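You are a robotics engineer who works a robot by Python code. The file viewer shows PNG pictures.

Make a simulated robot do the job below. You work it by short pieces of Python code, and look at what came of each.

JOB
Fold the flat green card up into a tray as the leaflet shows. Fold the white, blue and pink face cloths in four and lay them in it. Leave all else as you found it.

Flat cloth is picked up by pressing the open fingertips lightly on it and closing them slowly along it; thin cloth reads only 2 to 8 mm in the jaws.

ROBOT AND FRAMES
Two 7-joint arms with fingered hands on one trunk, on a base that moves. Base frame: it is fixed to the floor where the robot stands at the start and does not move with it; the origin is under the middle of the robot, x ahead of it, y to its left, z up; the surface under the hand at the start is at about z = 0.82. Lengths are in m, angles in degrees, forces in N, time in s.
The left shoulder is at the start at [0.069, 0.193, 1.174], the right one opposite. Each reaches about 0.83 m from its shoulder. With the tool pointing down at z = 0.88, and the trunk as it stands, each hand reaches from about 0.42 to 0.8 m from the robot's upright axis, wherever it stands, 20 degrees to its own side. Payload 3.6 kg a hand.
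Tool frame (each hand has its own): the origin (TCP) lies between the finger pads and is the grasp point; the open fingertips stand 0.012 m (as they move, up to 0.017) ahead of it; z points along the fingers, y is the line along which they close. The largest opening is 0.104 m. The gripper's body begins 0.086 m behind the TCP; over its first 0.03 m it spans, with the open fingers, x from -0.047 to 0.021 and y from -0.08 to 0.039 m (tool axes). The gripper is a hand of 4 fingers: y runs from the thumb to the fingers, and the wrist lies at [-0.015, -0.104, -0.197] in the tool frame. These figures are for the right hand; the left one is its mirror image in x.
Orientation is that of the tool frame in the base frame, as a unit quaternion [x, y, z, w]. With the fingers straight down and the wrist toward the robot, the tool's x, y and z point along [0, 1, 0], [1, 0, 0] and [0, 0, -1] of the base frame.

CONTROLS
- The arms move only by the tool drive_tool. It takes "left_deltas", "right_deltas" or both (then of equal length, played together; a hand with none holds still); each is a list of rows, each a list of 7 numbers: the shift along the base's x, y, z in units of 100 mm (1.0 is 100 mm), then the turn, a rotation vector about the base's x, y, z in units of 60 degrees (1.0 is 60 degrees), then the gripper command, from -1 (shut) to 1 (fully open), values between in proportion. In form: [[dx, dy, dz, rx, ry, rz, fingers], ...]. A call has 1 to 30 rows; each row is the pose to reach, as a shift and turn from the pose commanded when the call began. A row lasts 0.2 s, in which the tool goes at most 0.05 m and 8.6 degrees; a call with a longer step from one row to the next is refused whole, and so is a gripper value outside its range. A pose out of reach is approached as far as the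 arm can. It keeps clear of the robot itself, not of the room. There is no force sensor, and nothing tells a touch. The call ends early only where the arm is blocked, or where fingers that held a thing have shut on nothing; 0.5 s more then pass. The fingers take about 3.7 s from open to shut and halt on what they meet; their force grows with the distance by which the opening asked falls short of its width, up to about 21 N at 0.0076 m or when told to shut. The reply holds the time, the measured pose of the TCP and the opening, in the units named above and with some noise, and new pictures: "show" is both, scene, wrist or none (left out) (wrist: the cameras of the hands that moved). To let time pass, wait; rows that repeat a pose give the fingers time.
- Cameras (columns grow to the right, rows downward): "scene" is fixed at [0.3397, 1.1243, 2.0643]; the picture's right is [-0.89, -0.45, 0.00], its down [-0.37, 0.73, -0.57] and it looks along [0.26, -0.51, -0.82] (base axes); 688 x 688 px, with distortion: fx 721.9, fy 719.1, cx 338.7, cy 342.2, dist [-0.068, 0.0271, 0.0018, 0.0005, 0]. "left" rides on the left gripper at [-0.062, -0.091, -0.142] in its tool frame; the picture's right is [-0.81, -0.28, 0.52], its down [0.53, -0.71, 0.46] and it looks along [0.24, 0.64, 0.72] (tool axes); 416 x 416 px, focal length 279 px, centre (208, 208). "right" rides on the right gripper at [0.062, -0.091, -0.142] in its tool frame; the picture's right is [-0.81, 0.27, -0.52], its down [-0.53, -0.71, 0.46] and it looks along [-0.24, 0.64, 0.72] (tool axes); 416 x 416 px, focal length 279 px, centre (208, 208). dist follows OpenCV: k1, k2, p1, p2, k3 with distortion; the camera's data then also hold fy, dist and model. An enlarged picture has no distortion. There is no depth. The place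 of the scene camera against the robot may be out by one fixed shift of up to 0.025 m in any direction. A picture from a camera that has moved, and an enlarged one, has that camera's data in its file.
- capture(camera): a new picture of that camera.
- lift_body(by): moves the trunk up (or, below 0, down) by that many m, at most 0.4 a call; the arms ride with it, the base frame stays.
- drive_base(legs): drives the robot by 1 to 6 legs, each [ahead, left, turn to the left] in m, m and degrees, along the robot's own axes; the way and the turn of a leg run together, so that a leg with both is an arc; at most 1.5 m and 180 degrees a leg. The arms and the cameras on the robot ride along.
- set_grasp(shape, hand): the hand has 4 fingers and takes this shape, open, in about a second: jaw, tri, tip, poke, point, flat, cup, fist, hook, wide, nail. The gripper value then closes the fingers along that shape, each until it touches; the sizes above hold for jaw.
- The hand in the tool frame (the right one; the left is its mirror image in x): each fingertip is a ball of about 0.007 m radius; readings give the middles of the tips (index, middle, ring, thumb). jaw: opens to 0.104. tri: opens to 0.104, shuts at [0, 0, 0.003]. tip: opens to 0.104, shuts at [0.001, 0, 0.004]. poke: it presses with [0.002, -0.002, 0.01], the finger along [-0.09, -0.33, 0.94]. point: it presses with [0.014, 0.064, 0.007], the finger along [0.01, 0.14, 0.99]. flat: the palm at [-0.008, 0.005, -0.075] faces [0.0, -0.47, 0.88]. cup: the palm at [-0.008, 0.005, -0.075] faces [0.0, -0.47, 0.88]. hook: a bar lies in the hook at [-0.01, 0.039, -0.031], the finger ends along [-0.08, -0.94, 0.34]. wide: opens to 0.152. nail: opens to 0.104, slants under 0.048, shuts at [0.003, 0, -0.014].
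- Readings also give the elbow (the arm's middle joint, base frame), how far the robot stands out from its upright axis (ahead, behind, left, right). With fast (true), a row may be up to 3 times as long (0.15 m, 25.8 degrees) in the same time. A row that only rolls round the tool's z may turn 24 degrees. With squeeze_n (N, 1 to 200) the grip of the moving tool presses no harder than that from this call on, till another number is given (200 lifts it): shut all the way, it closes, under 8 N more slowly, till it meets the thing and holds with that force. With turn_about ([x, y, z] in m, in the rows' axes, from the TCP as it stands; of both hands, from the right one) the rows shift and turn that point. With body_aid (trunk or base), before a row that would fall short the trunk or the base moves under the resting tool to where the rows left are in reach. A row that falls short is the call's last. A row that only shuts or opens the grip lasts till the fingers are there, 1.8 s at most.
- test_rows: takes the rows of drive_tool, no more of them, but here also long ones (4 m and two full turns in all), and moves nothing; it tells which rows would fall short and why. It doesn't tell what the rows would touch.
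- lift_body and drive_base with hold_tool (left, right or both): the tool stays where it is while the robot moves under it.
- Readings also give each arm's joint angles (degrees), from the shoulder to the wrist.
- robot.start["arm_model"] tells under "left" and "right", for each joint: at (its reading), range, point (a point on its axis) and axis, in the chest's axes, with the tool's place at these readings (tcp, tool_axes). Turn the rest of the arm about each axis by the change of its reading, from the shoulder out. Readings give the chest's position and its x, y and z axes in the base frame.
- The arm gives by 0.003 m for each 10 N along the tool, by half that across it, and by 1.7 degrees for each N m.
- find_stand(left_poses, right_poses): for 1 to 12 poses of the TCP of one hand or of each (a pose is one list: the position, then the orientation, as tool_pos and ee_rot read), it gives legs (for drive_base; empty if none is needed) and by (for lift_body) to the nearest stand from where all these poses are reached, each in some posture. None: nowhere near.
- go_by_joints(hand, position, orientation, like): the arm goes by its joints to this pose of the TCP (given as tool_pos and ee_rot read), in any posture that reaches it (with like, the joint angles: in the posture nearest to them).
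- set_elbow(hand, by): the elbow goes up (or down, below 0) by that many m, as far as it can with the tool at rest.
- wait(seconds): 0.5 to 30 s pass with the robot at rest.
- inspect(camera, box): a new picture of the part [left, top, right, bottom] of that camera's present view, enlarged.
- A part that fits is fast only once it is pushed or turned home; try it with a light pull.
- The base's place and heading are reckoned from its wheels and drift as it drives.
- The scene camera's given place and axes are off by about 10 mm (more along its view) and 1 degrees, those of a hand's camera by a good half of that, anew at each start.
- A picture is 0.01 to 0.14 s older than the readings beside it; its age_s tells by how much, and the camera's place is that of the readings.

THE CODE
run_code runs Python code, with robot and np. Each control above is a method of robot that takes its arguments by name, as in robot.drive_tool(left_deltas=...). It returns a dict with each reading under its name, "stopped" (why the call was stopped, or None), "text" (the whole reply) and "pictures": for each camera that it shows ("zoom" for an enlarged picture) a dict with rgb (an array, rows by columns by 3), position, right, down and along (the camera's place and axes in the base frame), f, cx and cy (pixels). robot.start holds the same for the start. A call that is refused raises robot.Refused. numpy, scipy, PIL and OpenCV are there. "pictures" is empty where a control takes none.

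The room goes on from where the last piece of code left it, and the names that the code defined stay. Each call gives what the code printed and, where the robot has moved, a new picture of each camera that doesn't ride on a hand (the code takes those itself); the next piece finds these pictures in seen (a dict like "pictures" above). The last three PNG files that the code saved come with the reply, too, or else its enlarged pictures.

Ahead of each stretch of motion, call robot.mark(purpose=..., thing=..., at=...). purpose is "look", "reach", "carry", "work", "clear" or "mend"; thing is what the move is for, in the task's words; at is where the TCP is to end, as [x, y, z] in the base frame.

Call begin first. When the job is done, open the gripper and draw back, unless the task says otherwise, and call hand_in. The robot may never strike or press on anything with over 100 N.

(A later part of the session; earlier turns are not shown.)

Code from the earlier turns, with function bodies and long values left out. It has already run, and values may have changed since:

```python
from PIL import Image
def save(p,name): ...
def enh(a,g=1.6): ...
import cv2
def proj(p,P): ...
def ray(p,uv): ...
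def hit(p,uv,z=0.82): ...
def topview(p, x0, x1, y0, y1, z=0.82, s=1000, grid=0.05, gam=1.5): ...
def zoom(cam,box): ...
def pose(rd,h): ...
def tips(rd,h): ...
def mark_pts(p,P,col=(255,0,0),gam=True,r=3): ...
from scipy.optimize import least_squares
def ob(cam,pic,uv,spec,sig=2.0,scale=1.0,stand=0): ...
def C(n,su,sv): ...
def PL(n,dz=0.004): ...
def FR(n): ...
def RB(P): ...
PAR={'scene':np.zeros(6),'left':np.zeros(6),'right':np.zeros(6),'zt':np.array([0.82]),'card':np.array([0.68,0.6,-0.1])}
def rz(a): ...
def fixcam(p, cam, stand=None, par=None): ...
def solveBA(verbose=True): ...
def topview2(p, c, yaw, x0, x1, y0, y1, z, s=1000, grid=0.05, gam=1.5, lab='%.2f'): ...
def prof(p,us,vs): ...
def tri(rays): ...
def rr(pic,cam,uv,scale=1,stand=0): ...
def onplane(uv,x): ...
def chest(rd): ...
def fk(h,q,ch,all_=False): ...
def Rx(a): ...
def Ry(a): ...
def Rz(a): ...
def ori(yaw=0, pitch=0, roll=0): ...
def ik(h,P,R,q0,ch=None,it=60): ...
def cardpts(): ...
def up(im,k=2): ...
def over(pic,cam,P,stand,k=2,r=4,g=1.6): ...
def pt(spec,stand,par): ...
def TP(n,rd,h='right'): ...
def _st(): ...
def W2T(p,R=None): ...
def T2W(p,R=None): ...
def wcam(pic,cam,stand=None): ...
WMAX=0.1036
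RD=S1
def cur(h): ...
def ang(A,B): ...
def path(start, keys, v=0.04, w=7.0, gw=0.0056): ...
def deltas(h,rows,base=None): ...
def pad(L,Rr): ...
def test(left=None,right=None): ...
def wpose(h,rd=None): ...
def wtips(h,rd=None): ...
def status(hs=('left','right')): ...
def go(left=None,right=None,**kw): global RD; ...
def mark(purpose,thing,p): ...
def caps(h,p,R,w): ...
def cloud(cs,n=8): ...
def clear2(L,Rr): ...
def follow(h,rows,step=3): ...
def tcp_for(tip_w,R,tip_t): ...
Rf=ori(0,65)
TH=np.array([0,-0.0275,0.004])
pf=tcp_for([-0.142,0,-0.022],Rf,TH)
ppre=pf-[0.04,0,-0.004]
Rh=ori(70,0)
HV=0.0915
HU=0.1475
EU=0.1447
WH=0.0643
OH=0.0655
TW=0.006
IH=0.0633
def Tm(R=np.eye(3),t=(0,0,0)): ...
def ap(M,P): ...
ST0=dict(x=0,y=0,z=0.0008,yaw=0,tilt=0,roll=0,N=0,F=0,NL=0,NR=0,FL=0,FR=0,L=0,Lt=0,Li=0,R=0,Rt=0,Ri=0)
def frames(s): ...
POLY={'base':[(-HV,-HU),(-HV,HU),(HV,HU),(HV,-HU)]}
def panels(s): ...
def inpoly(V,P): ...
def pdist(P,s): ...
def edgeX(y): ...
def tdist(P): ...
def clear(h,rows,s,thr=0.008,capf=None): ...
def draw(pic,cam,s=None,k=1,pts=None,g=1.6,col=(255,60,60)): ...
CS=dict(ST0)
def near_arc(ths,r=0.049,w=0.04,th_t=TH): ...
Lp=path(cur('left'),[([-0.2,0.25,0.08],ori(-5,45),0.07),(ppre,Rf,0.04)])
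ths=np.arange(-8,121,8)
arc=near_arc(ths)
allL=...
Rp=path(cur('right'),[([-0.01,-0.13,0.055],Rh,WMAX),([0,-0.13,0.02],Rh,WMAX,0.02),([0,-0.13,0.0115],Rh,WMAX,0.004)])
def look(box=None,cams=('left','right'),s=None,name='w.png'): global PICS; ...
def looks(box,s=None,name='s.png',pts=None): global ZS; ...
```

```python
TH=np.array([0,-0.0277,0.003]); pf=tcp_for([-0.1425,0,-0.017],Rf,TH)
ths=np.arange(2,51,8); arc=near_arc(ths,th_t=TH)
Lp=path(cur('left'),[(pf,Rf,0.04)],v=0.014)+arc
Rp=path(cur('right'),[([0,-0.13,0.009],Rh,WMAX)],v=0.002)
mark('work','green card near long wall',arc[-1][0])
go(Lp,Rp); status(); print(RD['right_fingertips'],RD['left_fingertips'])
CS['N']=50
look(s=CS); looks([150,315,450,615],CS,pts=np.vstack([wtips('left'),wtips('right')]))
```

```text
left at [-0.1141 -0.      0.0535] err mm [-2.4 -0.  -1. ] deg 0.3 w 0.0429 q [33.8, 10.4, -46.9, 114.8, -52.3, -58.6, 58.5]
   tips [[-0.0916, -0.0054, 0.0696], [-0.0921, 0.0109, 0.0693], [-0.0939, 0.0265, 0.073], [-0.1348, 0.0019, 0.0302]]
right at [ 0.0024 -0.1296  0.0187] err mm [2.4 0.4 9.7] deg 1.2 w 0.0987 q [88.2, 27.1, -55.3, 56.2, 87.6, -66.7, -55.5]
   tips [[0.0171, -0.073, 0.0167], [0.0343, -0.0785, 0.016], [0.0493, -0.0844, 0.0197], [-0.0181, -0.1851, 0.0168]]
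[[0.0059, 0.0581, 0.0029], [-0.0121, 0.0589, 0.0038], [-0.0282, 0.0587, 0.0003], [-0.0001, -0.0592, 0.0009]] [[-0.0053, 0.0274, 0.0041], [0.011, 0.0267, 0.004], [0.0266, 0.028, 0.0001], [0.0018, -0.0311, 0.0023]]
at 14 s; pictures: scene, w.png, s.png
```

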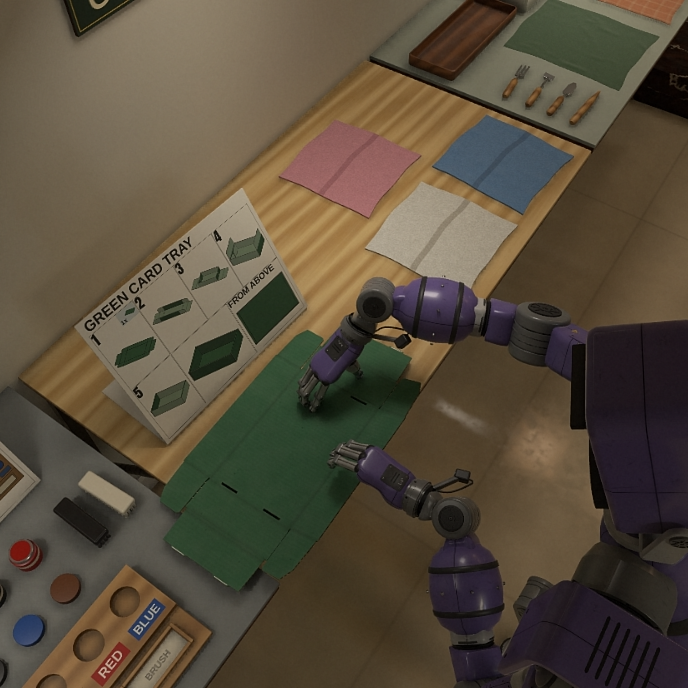

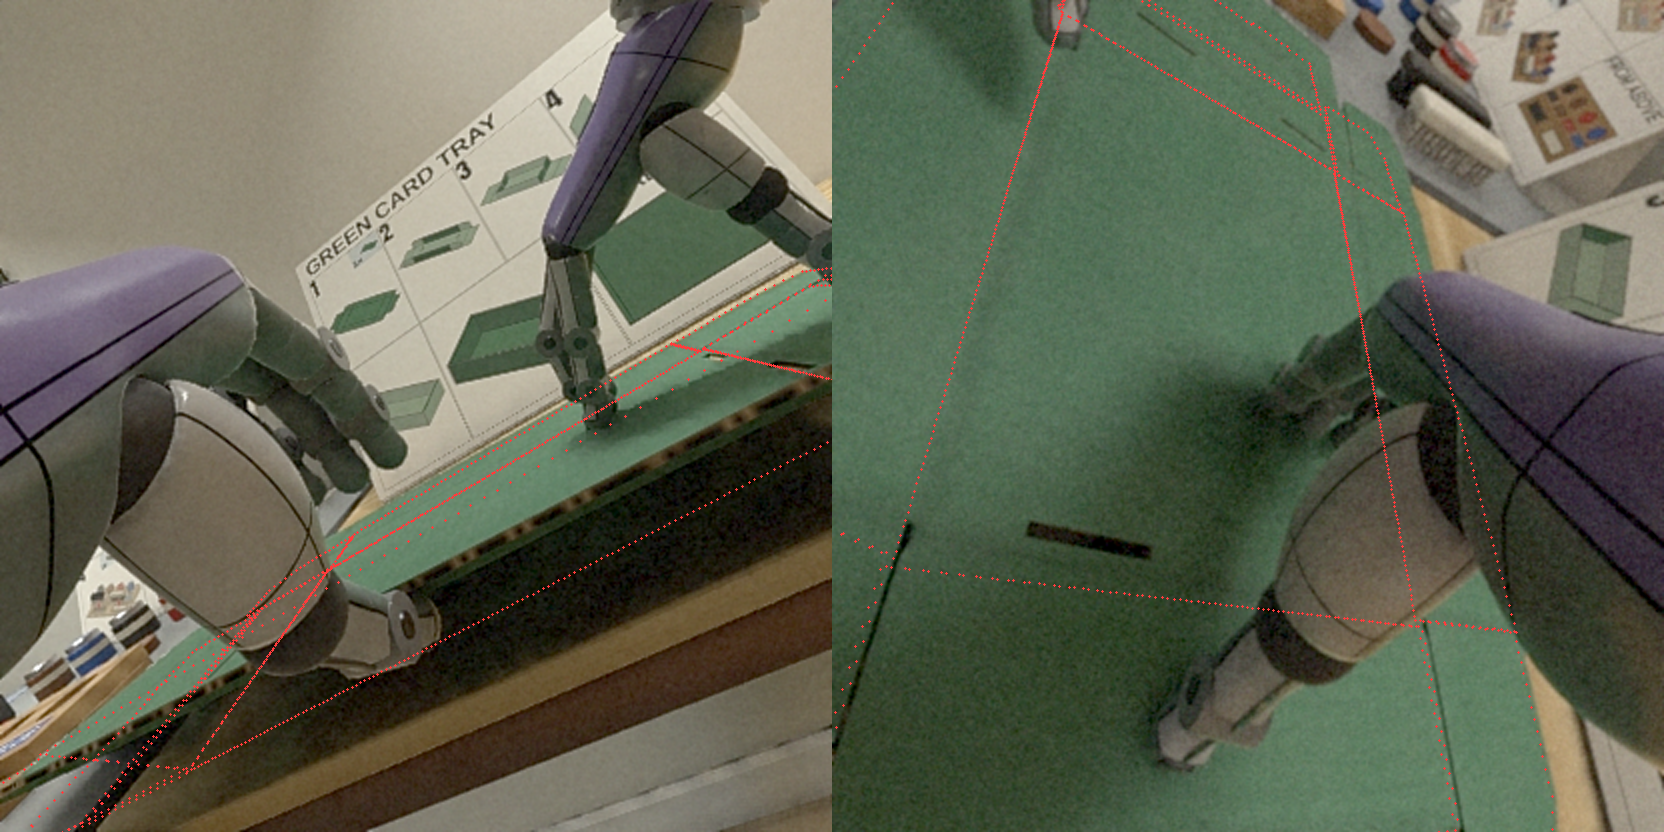

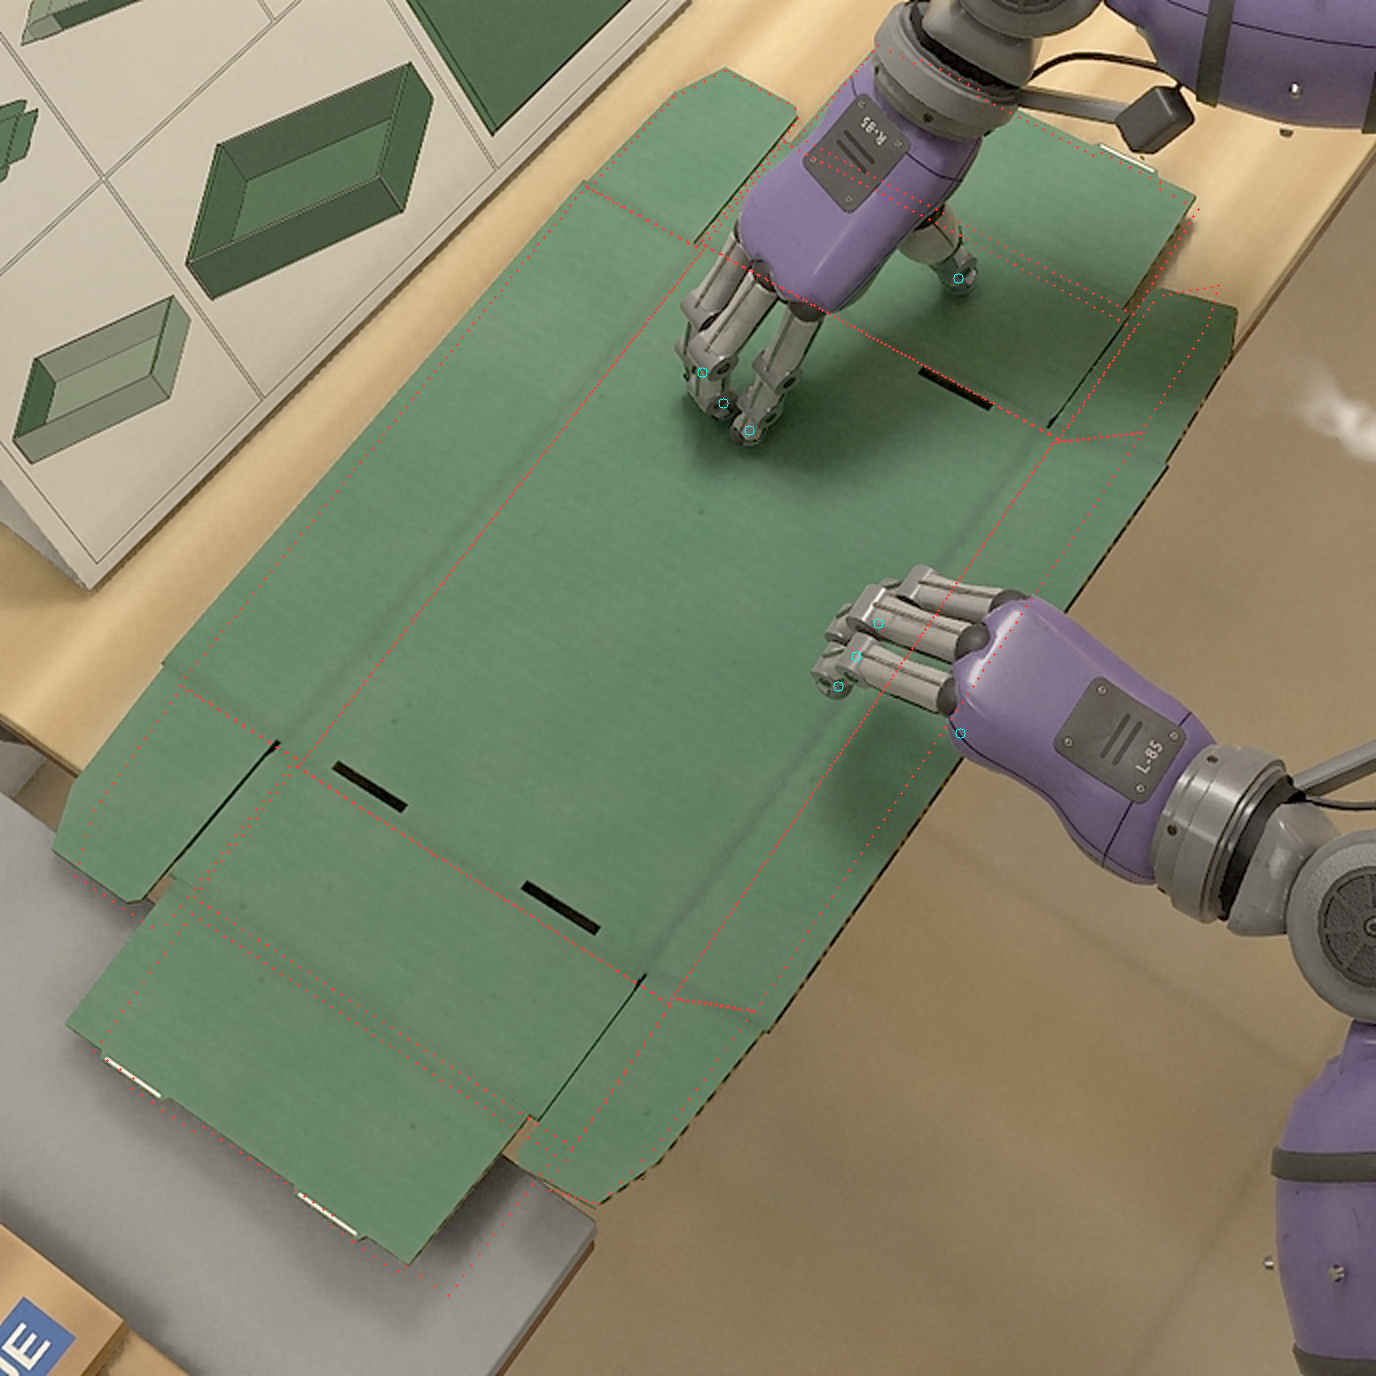

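```python
def FP(n,su,sv):
    e='L' if su>0 else 'R'; w='F' if sv>0 else 'N'
    if n=='wall': return w,(sv*WH,su*.1452)
    if n=='ear1': return w+e,(sv*.0585,su*.0617)
    if n=='ear2': return w+e,(sv*.0464,su*.0869)
    if n=='ear3': return w+e,(sv*.007,su*.0869)
    if n=='outer': return e,(sv*.0924,su*.066)
    if n=='inner': return e+'i',(sv*.0854,su*IH)
    if n=='roll': return e+'i',(sv*.0885,0)
    if n=='corner': return 'base',(sv*HV,su*.146)
    u,v=PAR['c_'+n]; return 'base',(sv*v,su*u)
def fitcard(s,picks,free,prior=None):
    # picks: (pic,cam,k,[(uv,name,su,sv)..])
    sc_={k:(0.01 if k in 'xyz' else 10.) for k in free}; s0=dict(s)
    def res(x):
        t=dict(s0); t.update({k:s0[k]+x[i]*sc_[k] for i,k in enumerate(free)}); F=frames(t); out=[]
        for pic,cam,k,L in picks:
            q=wcam(pic,cam)
            for uv,n,su,sv in L:
                pn,l=FP(n,su,sv); P=ap(F[pn],[l[0],l[1],0.0005]); dist=(P-q['position'])@q['along']
                out.append((proj(q,P)-((np.array(uv)+.5)/k-.5))*dist/q['f']*1000)
        return np.r_[np.concatenate(out),0.15*x]
    r=least_squares(res,np.zeros(len(free)),loss='soft_l1'); t=dict(s0); t.update({k:s0[k]+r.x[i]*sc_[k] for i,k in enumerate(free)})
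    sd=np.sqrt(np.diag(np.linalg.pinv(r.jac.T@r.jac)))*0.6
    print({k:(round(float(t[k]),4 if k in 'xyz' else 1),round(float(sd[i]*sc_[k]),4 if k in 'xyz' else 1)) for i,k in enumerate(free)}); print('res mm',np.linalg.norm(res(r.x)[:-len(free)].reshape(-1,2),axis=1).round(1)); return t
pk=[(ZS,'scene',2,[((162,664),'wall',1,1),((583,181),'wall',-1,1),((278,742),'slit',1,1),((645,975),'slit',1,-1),((1050,428),'slit',-1,-1),((768,1033),'wall',1,-1),((1168,467),'wall',-1,-1),((66,1024),'inner',1,1),((413,1263),'inner',1,-1),((1196,198),'inner',-1,-1),((597,1206),'ear2',1,-1),((53,846),'ear2',1,1),((527,880),'s_ii',1,-1),((600,927),'s_io',1,-1),((338,760),'s_io',1,1),((407,804),'s_ii',1,1),((923,367),'s_oi',-1,-1),((994,402),'s_oo',-1,-1),((725,68),'ear2',-1,1)]),
    (PICS['right'],'right',2,[((1030-832,521),'s_io',-1,-1),((1152-832,546),'s_ii',-1,-1),((908-832,524),'slit',-1,-1)])]
CS=fitcard(dict(CS,N=20),pk,['x','y','z','yaw','tilt','roll','N','F','L','R'])
print({k:v.round(4).tolist() for k,v in panels(CS).items() if k in('base','N','F')})
```

```text
{'x': (0.0054, 0.0003), 'y': (0.0017, 0.0002), 'z': (0.0141, 0.0007), 'yaw': (-1.1, 0.1), 'tilt': (-4.5, 0.4), 'roll': (1.6, 0.2), 'N': (18.0, 0.9), 'F': (3.3, 1.5), 'L': (-0.4, 0.6), 'R': (0.2, 0.6)}
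res mm [0.6 0.5 0.5 0.5 0.7 0.4 0.9 0.6 1.9 0.1 0.9 1.6 0.1 0.5 0.2 0.4 0.5 0.6 1.  0.6 0.7 0.2]
{'base': [[-0.0889, -0.144, 0.0172], [-0.0827, 0.1508, 0.0252], [0.0997, 0.1474, 0.0109], [0.0935, -0.1475, 0.0029]], 'N': [[-0.0888, -0.1417, 0.0173], [-0.1483, -0.1412, 0.0419], [-0.1422, 0.1491, 0.0497], [-0.0828, 0.1485, 0.0252]], 'F': [[0.0936, -0.1452, 0.003], [0.1578, -0.1465, 0.0017], [0.1639, 0.1437, 0.0095], [0.0996, 0.1451, 0.0108]]}
at 14 s; pictures: none, as the robot has not moved
```

```python
def intool(h,pic,uv,k,x):
    q=wcam(pic,h); p,R=wpose(h); o=(q['position']-p)@R; d=ray(q,(np.array(uv,float)+.5)/k-.5)@R; return o+d*(x-o[0])/d[0]
print('IP',intool('left',PICS['left'],(404,625),2,-0.0085).round(4),'MCP',intool('left',PICS['left'],(300,625),2,-0.004).round(4))
p,R=wpose('left'); P=panels(CS)['N']; e=(P[1]+P[2])/2; c=(P[0]+P[3])/2; print('edge in tool',((e-p)@R).round(4),'crease',((c-p)@R).round(4))
a=zoom('left',[120,230,270,380]); b=zoom('right',[20,0,170,150])
Image.fromarray(np.hstack([draw(a,'left',CS,2,wtips('left')),draw(b,'right',CS,2,wtips('left'))])).save('a.png')
```

```text
IP [-0.0085 -0.041  -0.0217] MCP [-0.004  -0.0452 -0.0534]
edge in tool [ 0.0039 -0.0278 -0.0162] crease [ 0.0033 -0.0022  0.0428]
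at 14 s; pictures: a.png
```

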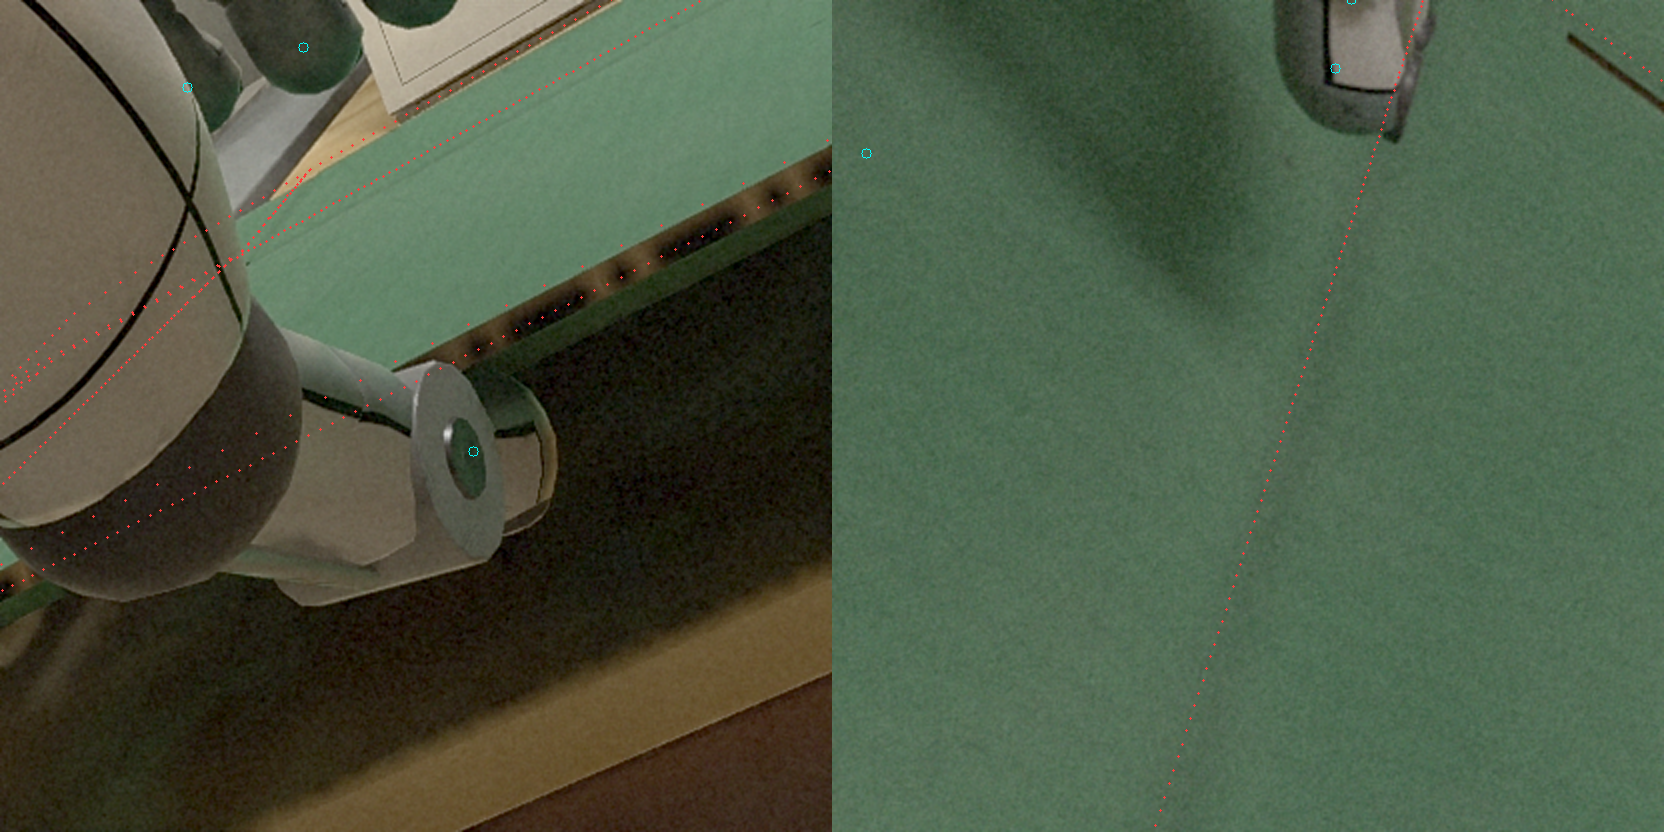

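```python
mark('work','green card near long wall',[0,-0.13,0.004])
go(None,path(cur('right'),[([0,-0.13,0.004],Rh,WMAX)],v=0.002)); status(); print(RD['right_fingertips'],RD['left_fingertips'])
looks([150,315,450,615],CS,pts=np.vstack([wtips('left'),wtips('right')]))
```

```text
left at [-0.1141  0.0002  0.0527] err mm [-2.5  0.2 -1.8] deg 0.4 w 0.0396 q [33.8, 10.5, -46.9, 114.8, -52.2, -58.7, 58.4]
   tips [[-0.0916, -0.0052, 0.0688], [-0.0921, 0.0111, 0.0685], [-0.0939, 0.0266, 0.0723], [-0.1322, 0.0006, 0.0303]]
right at [ 0.003  -0.1299  0.0161] err mm [ 3.   0.1 12.1] deg 1.6 w 0.099 q [87.8, 27.0, -55.1, 55.9, 87.7, -66.2, -56.0]
   tips [[0.0178, -0.0734, 0.0145], [0.0342, -0.078, 0.0138], [0.0499, -0.0848, 0.0175], [-0.0176, -0.1854, 0.0138]]
[[0.0059, 0.0581, 0.0029], [-0.0111, 0.0595, 0.0038], [-0.0282, 0.0587, 0.0003], [-0.0001, -0.0592, 0.0009]] [[-0.0053, 0.0274, 0.0041], [0.011, 0.0267, 0.004], [0.0266, 0.028, 0.0001], [0.0003, -0.0286, 0.0034]]
at 15 s; pictures: scene, s.png
```

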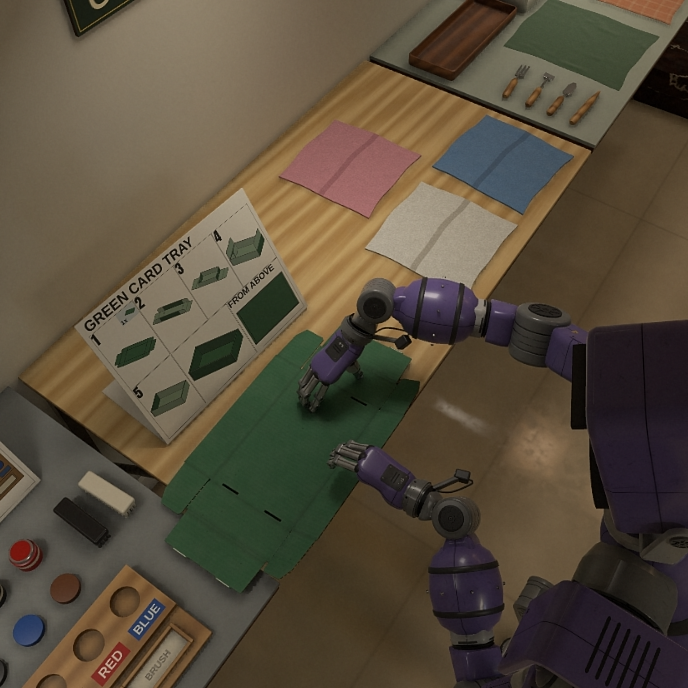

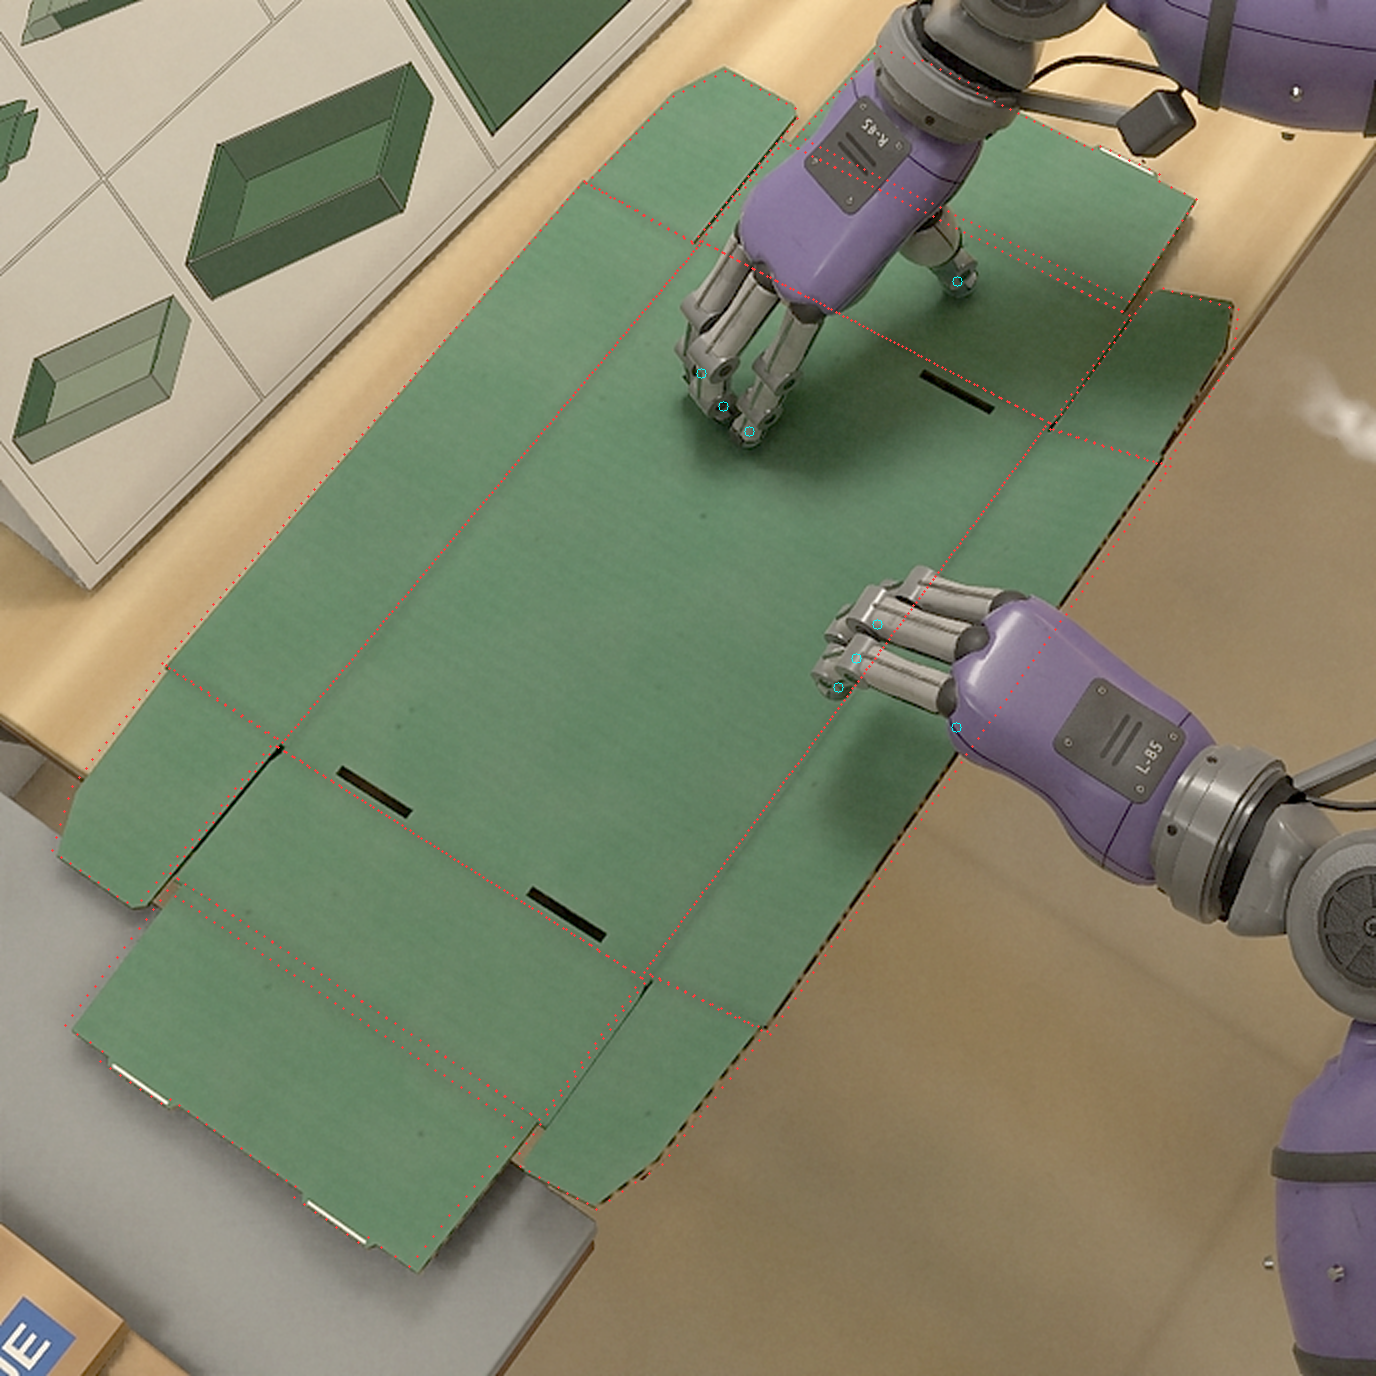

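```python
def arc_row(th,c,r,y,w=0.04,pitch=None):
    t=np.radians(th); d=np.array([-np.cos(t),0,np.sin(t)]); n=np.array([-np.sin(t),0,-np.cos(t)])
    R=ori(0,np.interp(th,[50,120],[44,3]) if pitch is None else pitch); return (tcp_for(np.array([c[0],y,c[1]])+r*d+0.0083*n,R,TH),R,w)
Lp=[arc_row(th,(-0.086,np.interp(th,[45,80],[0.006,0.002])),0.053,np.interp(th,[45,80],[0,-0.012])) for th in np.arange(50,81,5)]
mark('work','green card near long wall',Lp[-1][0])
go(Lp); status(); print(RD['right_fingertips'],RD['left_fingertips'])
CS.update(N=70,tilt=0,roll=0,z=0.0008,F=0)
look(s=CS); looks([150,315,450,615],CS,pts=np.vstack([wtips('left'),wtips('right')]))
```

```text
left at [-0.0824 -0.0126  0.0673] err mm [-2.5 -0.6 -0.5] deg 0.4 w 0.0386 q [52.4, 9.3, -48.4, 112.2, -23.0, -79.7, 48.9]
   tips [[-0.0561, -0.018, 0.0758], [-0.0567, -0.0017, 0.0756], [-0.0571, 0.0139, 0.0798], [-0.1035, -0.014, 0.0541]]
right at [ 0.003  -0.1299  0.0113] err mm [3.  0.1 7.3] deg 1.4 w 0.0954 q [87.6, 26.9, -55.2, 55.6, 87.5, -65.9, -55.9]
   tips [[0.0179, -0.0734, 0.0094], [0.0352, -0.0772, 0.01], [0.05, -0.0849, 0.0124], [-0.0174, -0.1837, 0.0094]]
[[0.0059, 0.0581, 0.0029], [-0.0116, 0.0607, 0.0026], [-0.0282, 0.0587, 0.0003], [0.0001, -0.0575, 0.0008]] [[-0.0053, 0.0274, 0.0041], [0.011, 0.0267, 0.004], [0.0266, 0.028, 0.0001], [-0.0016, -0.0247, 0.0025]]
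at 18 s; pictures: scene, w.png, s.png
```

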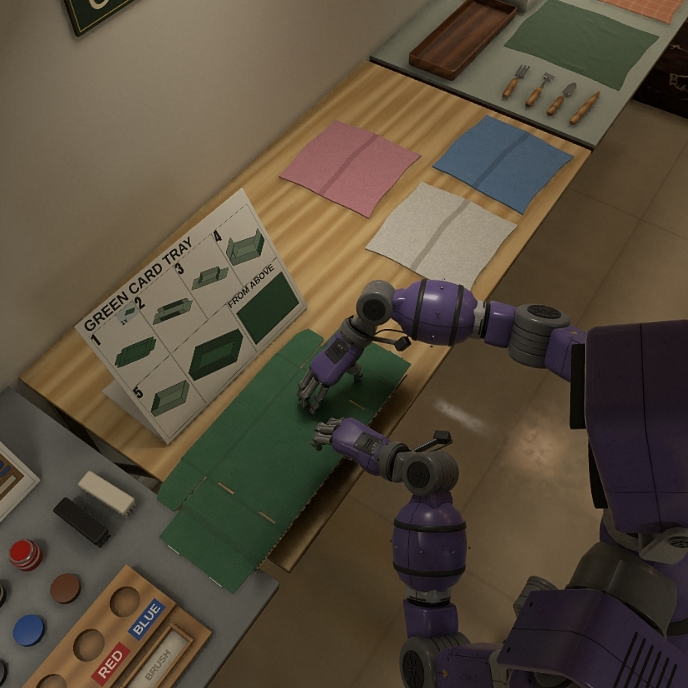

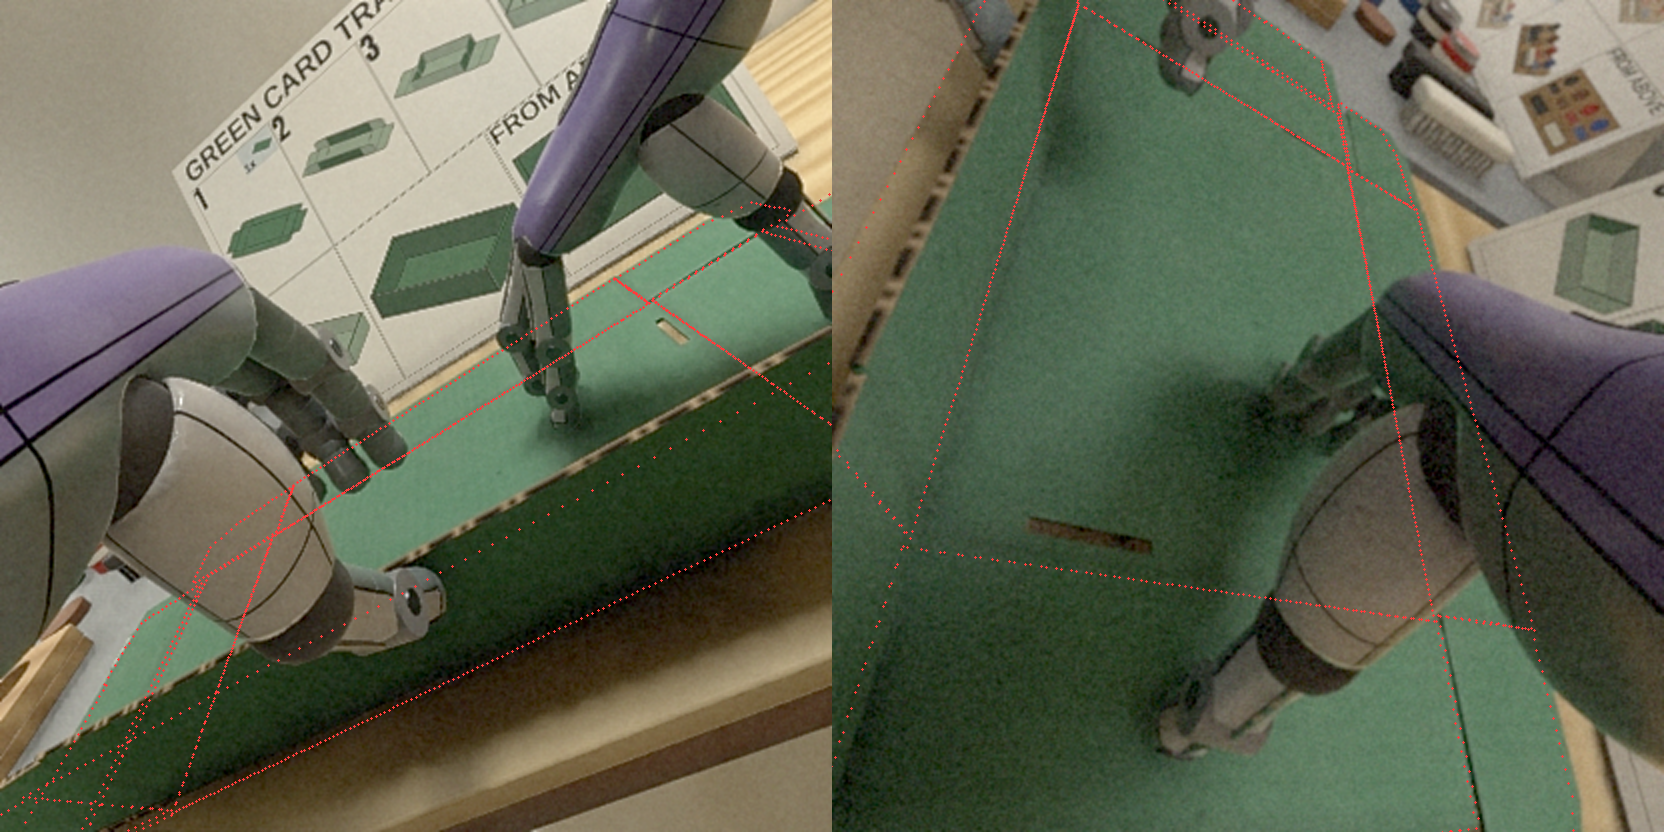

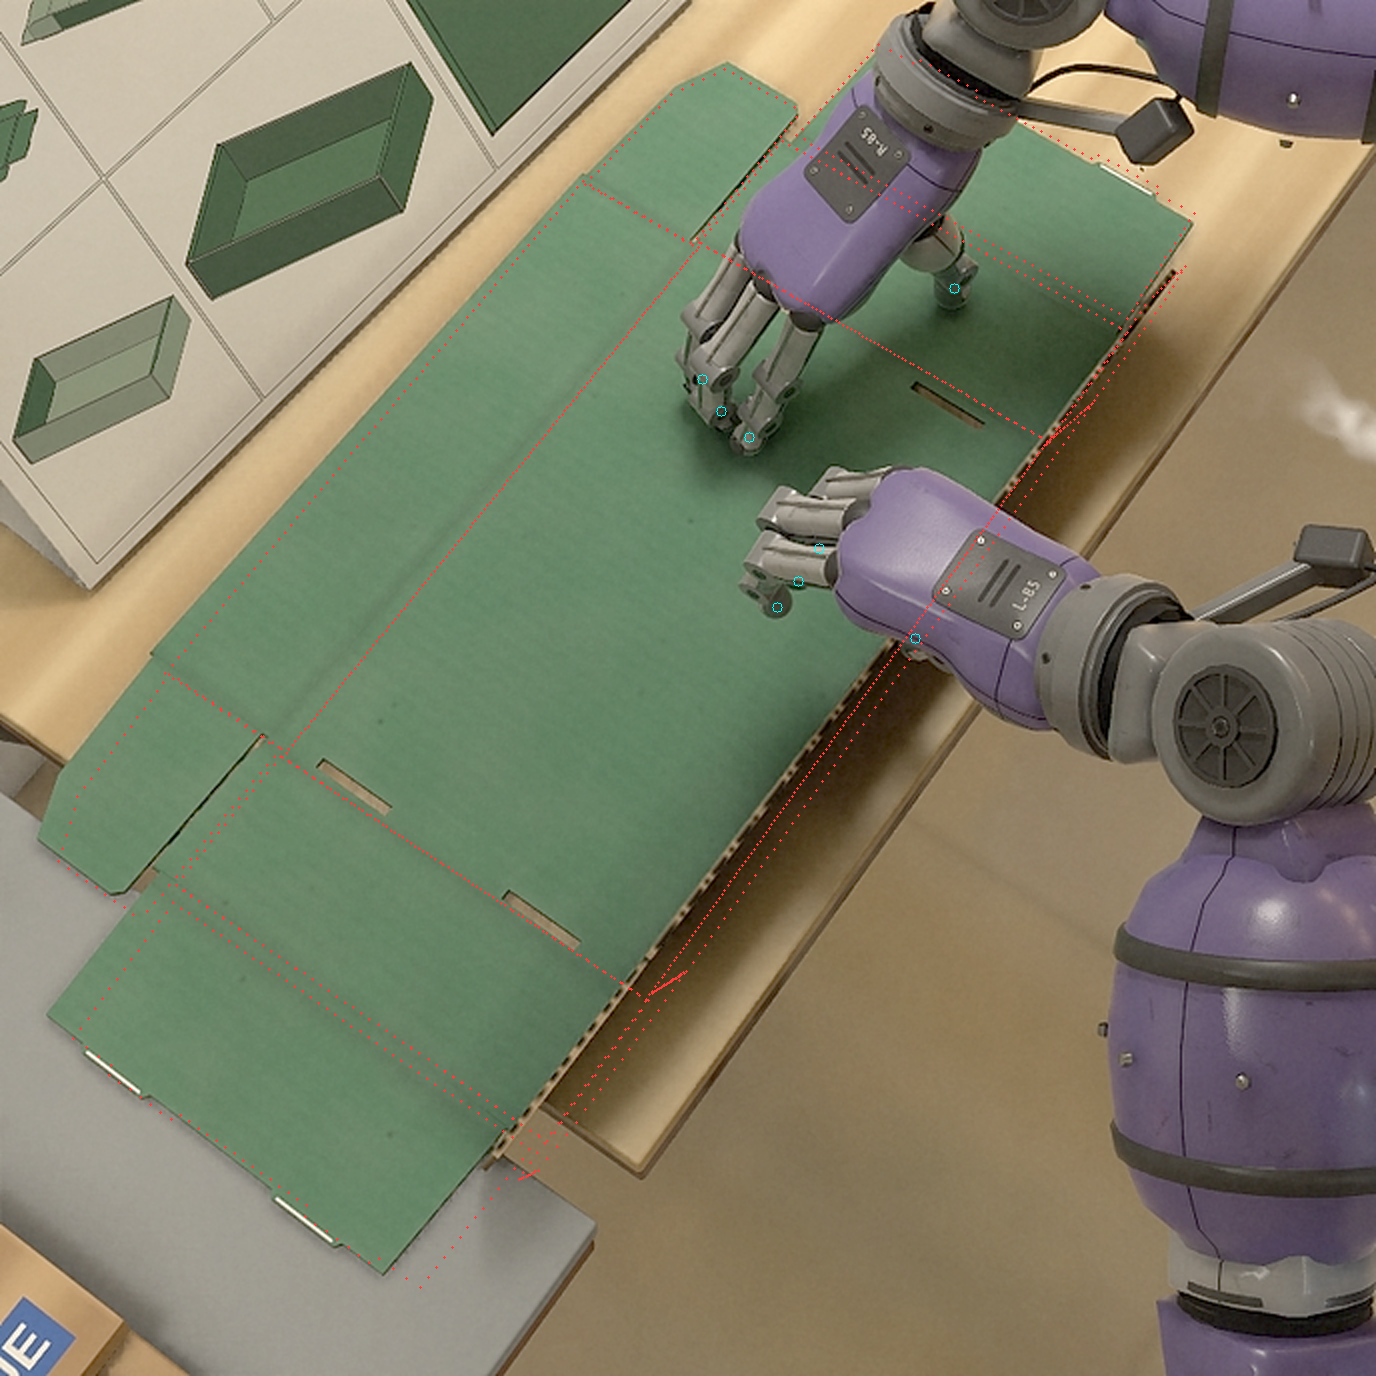

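```python
pk=[(ZS,'scene',2,[((151,654),'wall',1,1),((583,175),'wall',-1,1),((262,737),'slit',1,1),((49,1015),'inner',1,1),((384,1274),'inner',1,-1),((1193,223),'inner',-1,-1),((39,838),'ear2',1,1),((508,890),'s_ii',1,-1),((582,938),'s_io',1,-1),((322,759),'s_io',1,1),((392,804),'s_ii',1,1),((915,381),'s_oi',-1,-1),((986,420),'s_oo',-1,-1),((727,62),'ear2',-1,1),((487,1163),'ear2',1,-1),((1174,271),'ear2',-1,-1)])]
CS=fitcard(dict(CS,N=80),pk,['x','y','yaw','N','F','R'])
look(s=CS)
```

```text
{'x': (0.0117, 0.0002), 'y': (0.003, 0.0002), 'yaw': (-2.7, 0.1), 'N': (73.2, 0.9), 'F': (0.2, 0.9), 'R': (-0.6, 0.5)}
res mm [0.2 0.6 1.  0.8 0.4 0.3 0.5 0.3 1.1 0.6 1.3 0.2 1.5 1.3 4.2 0.7]
at 20 s; pictures: w.png
```

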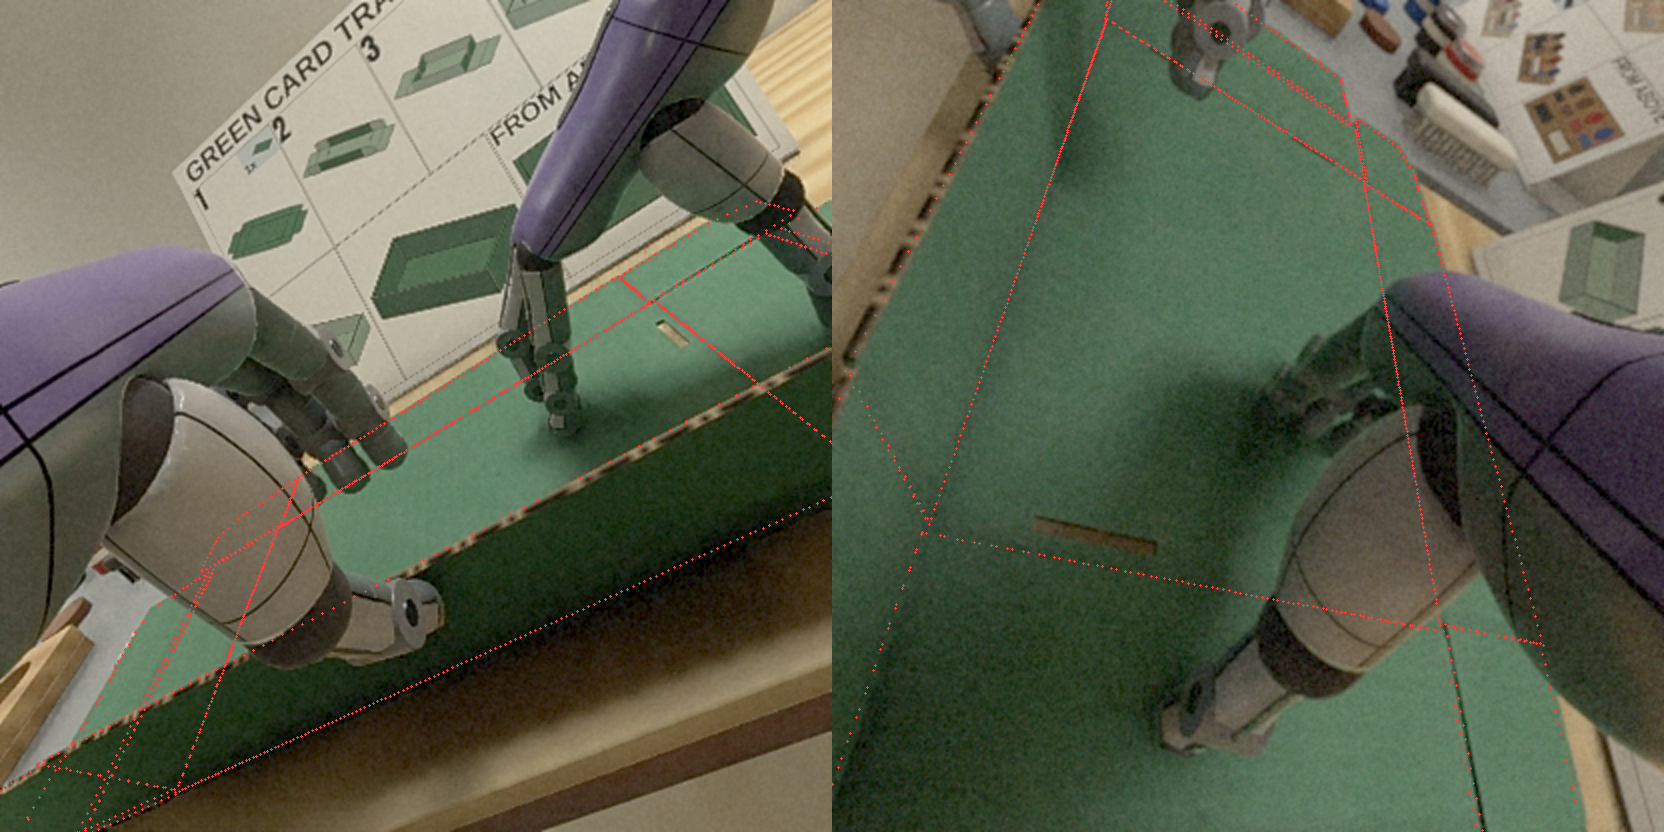

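```python
Lp=[arc_row(th,(np.interp(th,[80,120],[-0.080,-0.077]),0.001),np.interp(th,[80,100],[0.056,0.053]),np.interp(th,[80,120],[-0.013,-0.025])) for th in np.arange(82,123,5)]
Rp=path(cur('right'),[([0,-0.13,0.002],Rh,WMAX)],v=0.002)
clear2(Lp,Rp)
mark('work','green card near long wall',Lp[-1][0])
go(Lp,Rp); status(); print(RD['right_fingertips'],RD['left_fingertips'])
CS.update(N=115)
look(s=CS); looks([150,315,450,615],CS,pts=np.vstack([wtips('left'),wtips('right')]))
```

```text
hand-hand clearance (0.036, 8, 'index', 'midP')
left at [-0.0307 -0.0261  0.0577] err mm [-2.2 -1.1  2.9] deg 0.7 w 0.038 q [69.9, 0.7, -41.0, 87.7, 2.1, -89.1, 40.4]
   tips [[-0.0032, -0.0317, 0.0549], [-0.0037, -0.0154, 0.0551], [-0.0024, 0.0001, 0.0591], [-0.0572, -0.0268, 0.0535]]
right at [ 0.0023 -0.1291  0.0112] err mm [2.3 0.9 9.2] deg 1.5 w 0.0941 q [87.5, 26.7, -55.1, 55.4, 87.8, -66.1, -56.8]
   tips [[0.0168, -0.0725, 0.0096], [0.0326, -0.0779, 0.009], [0.0489, -0.0837, 0.0126], [-0.0177, -0.1806, 0.0091]]
[[0.0059, 0.0581, 0.0029], [-0.0108, 0.0584, 0.0037], [-0.0282, 0.0587, 0.0003], [0.001, -0.0553, 0.0008]] [[-0.0053, 0.0274, 0.0041], [0.011, 0.0267, 0.004], [0.0266, 0.028, 0.0001], [-0.001, -0.0267, 0.0029]]
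at 24 s; pictures: scene, w.png, s.png
```

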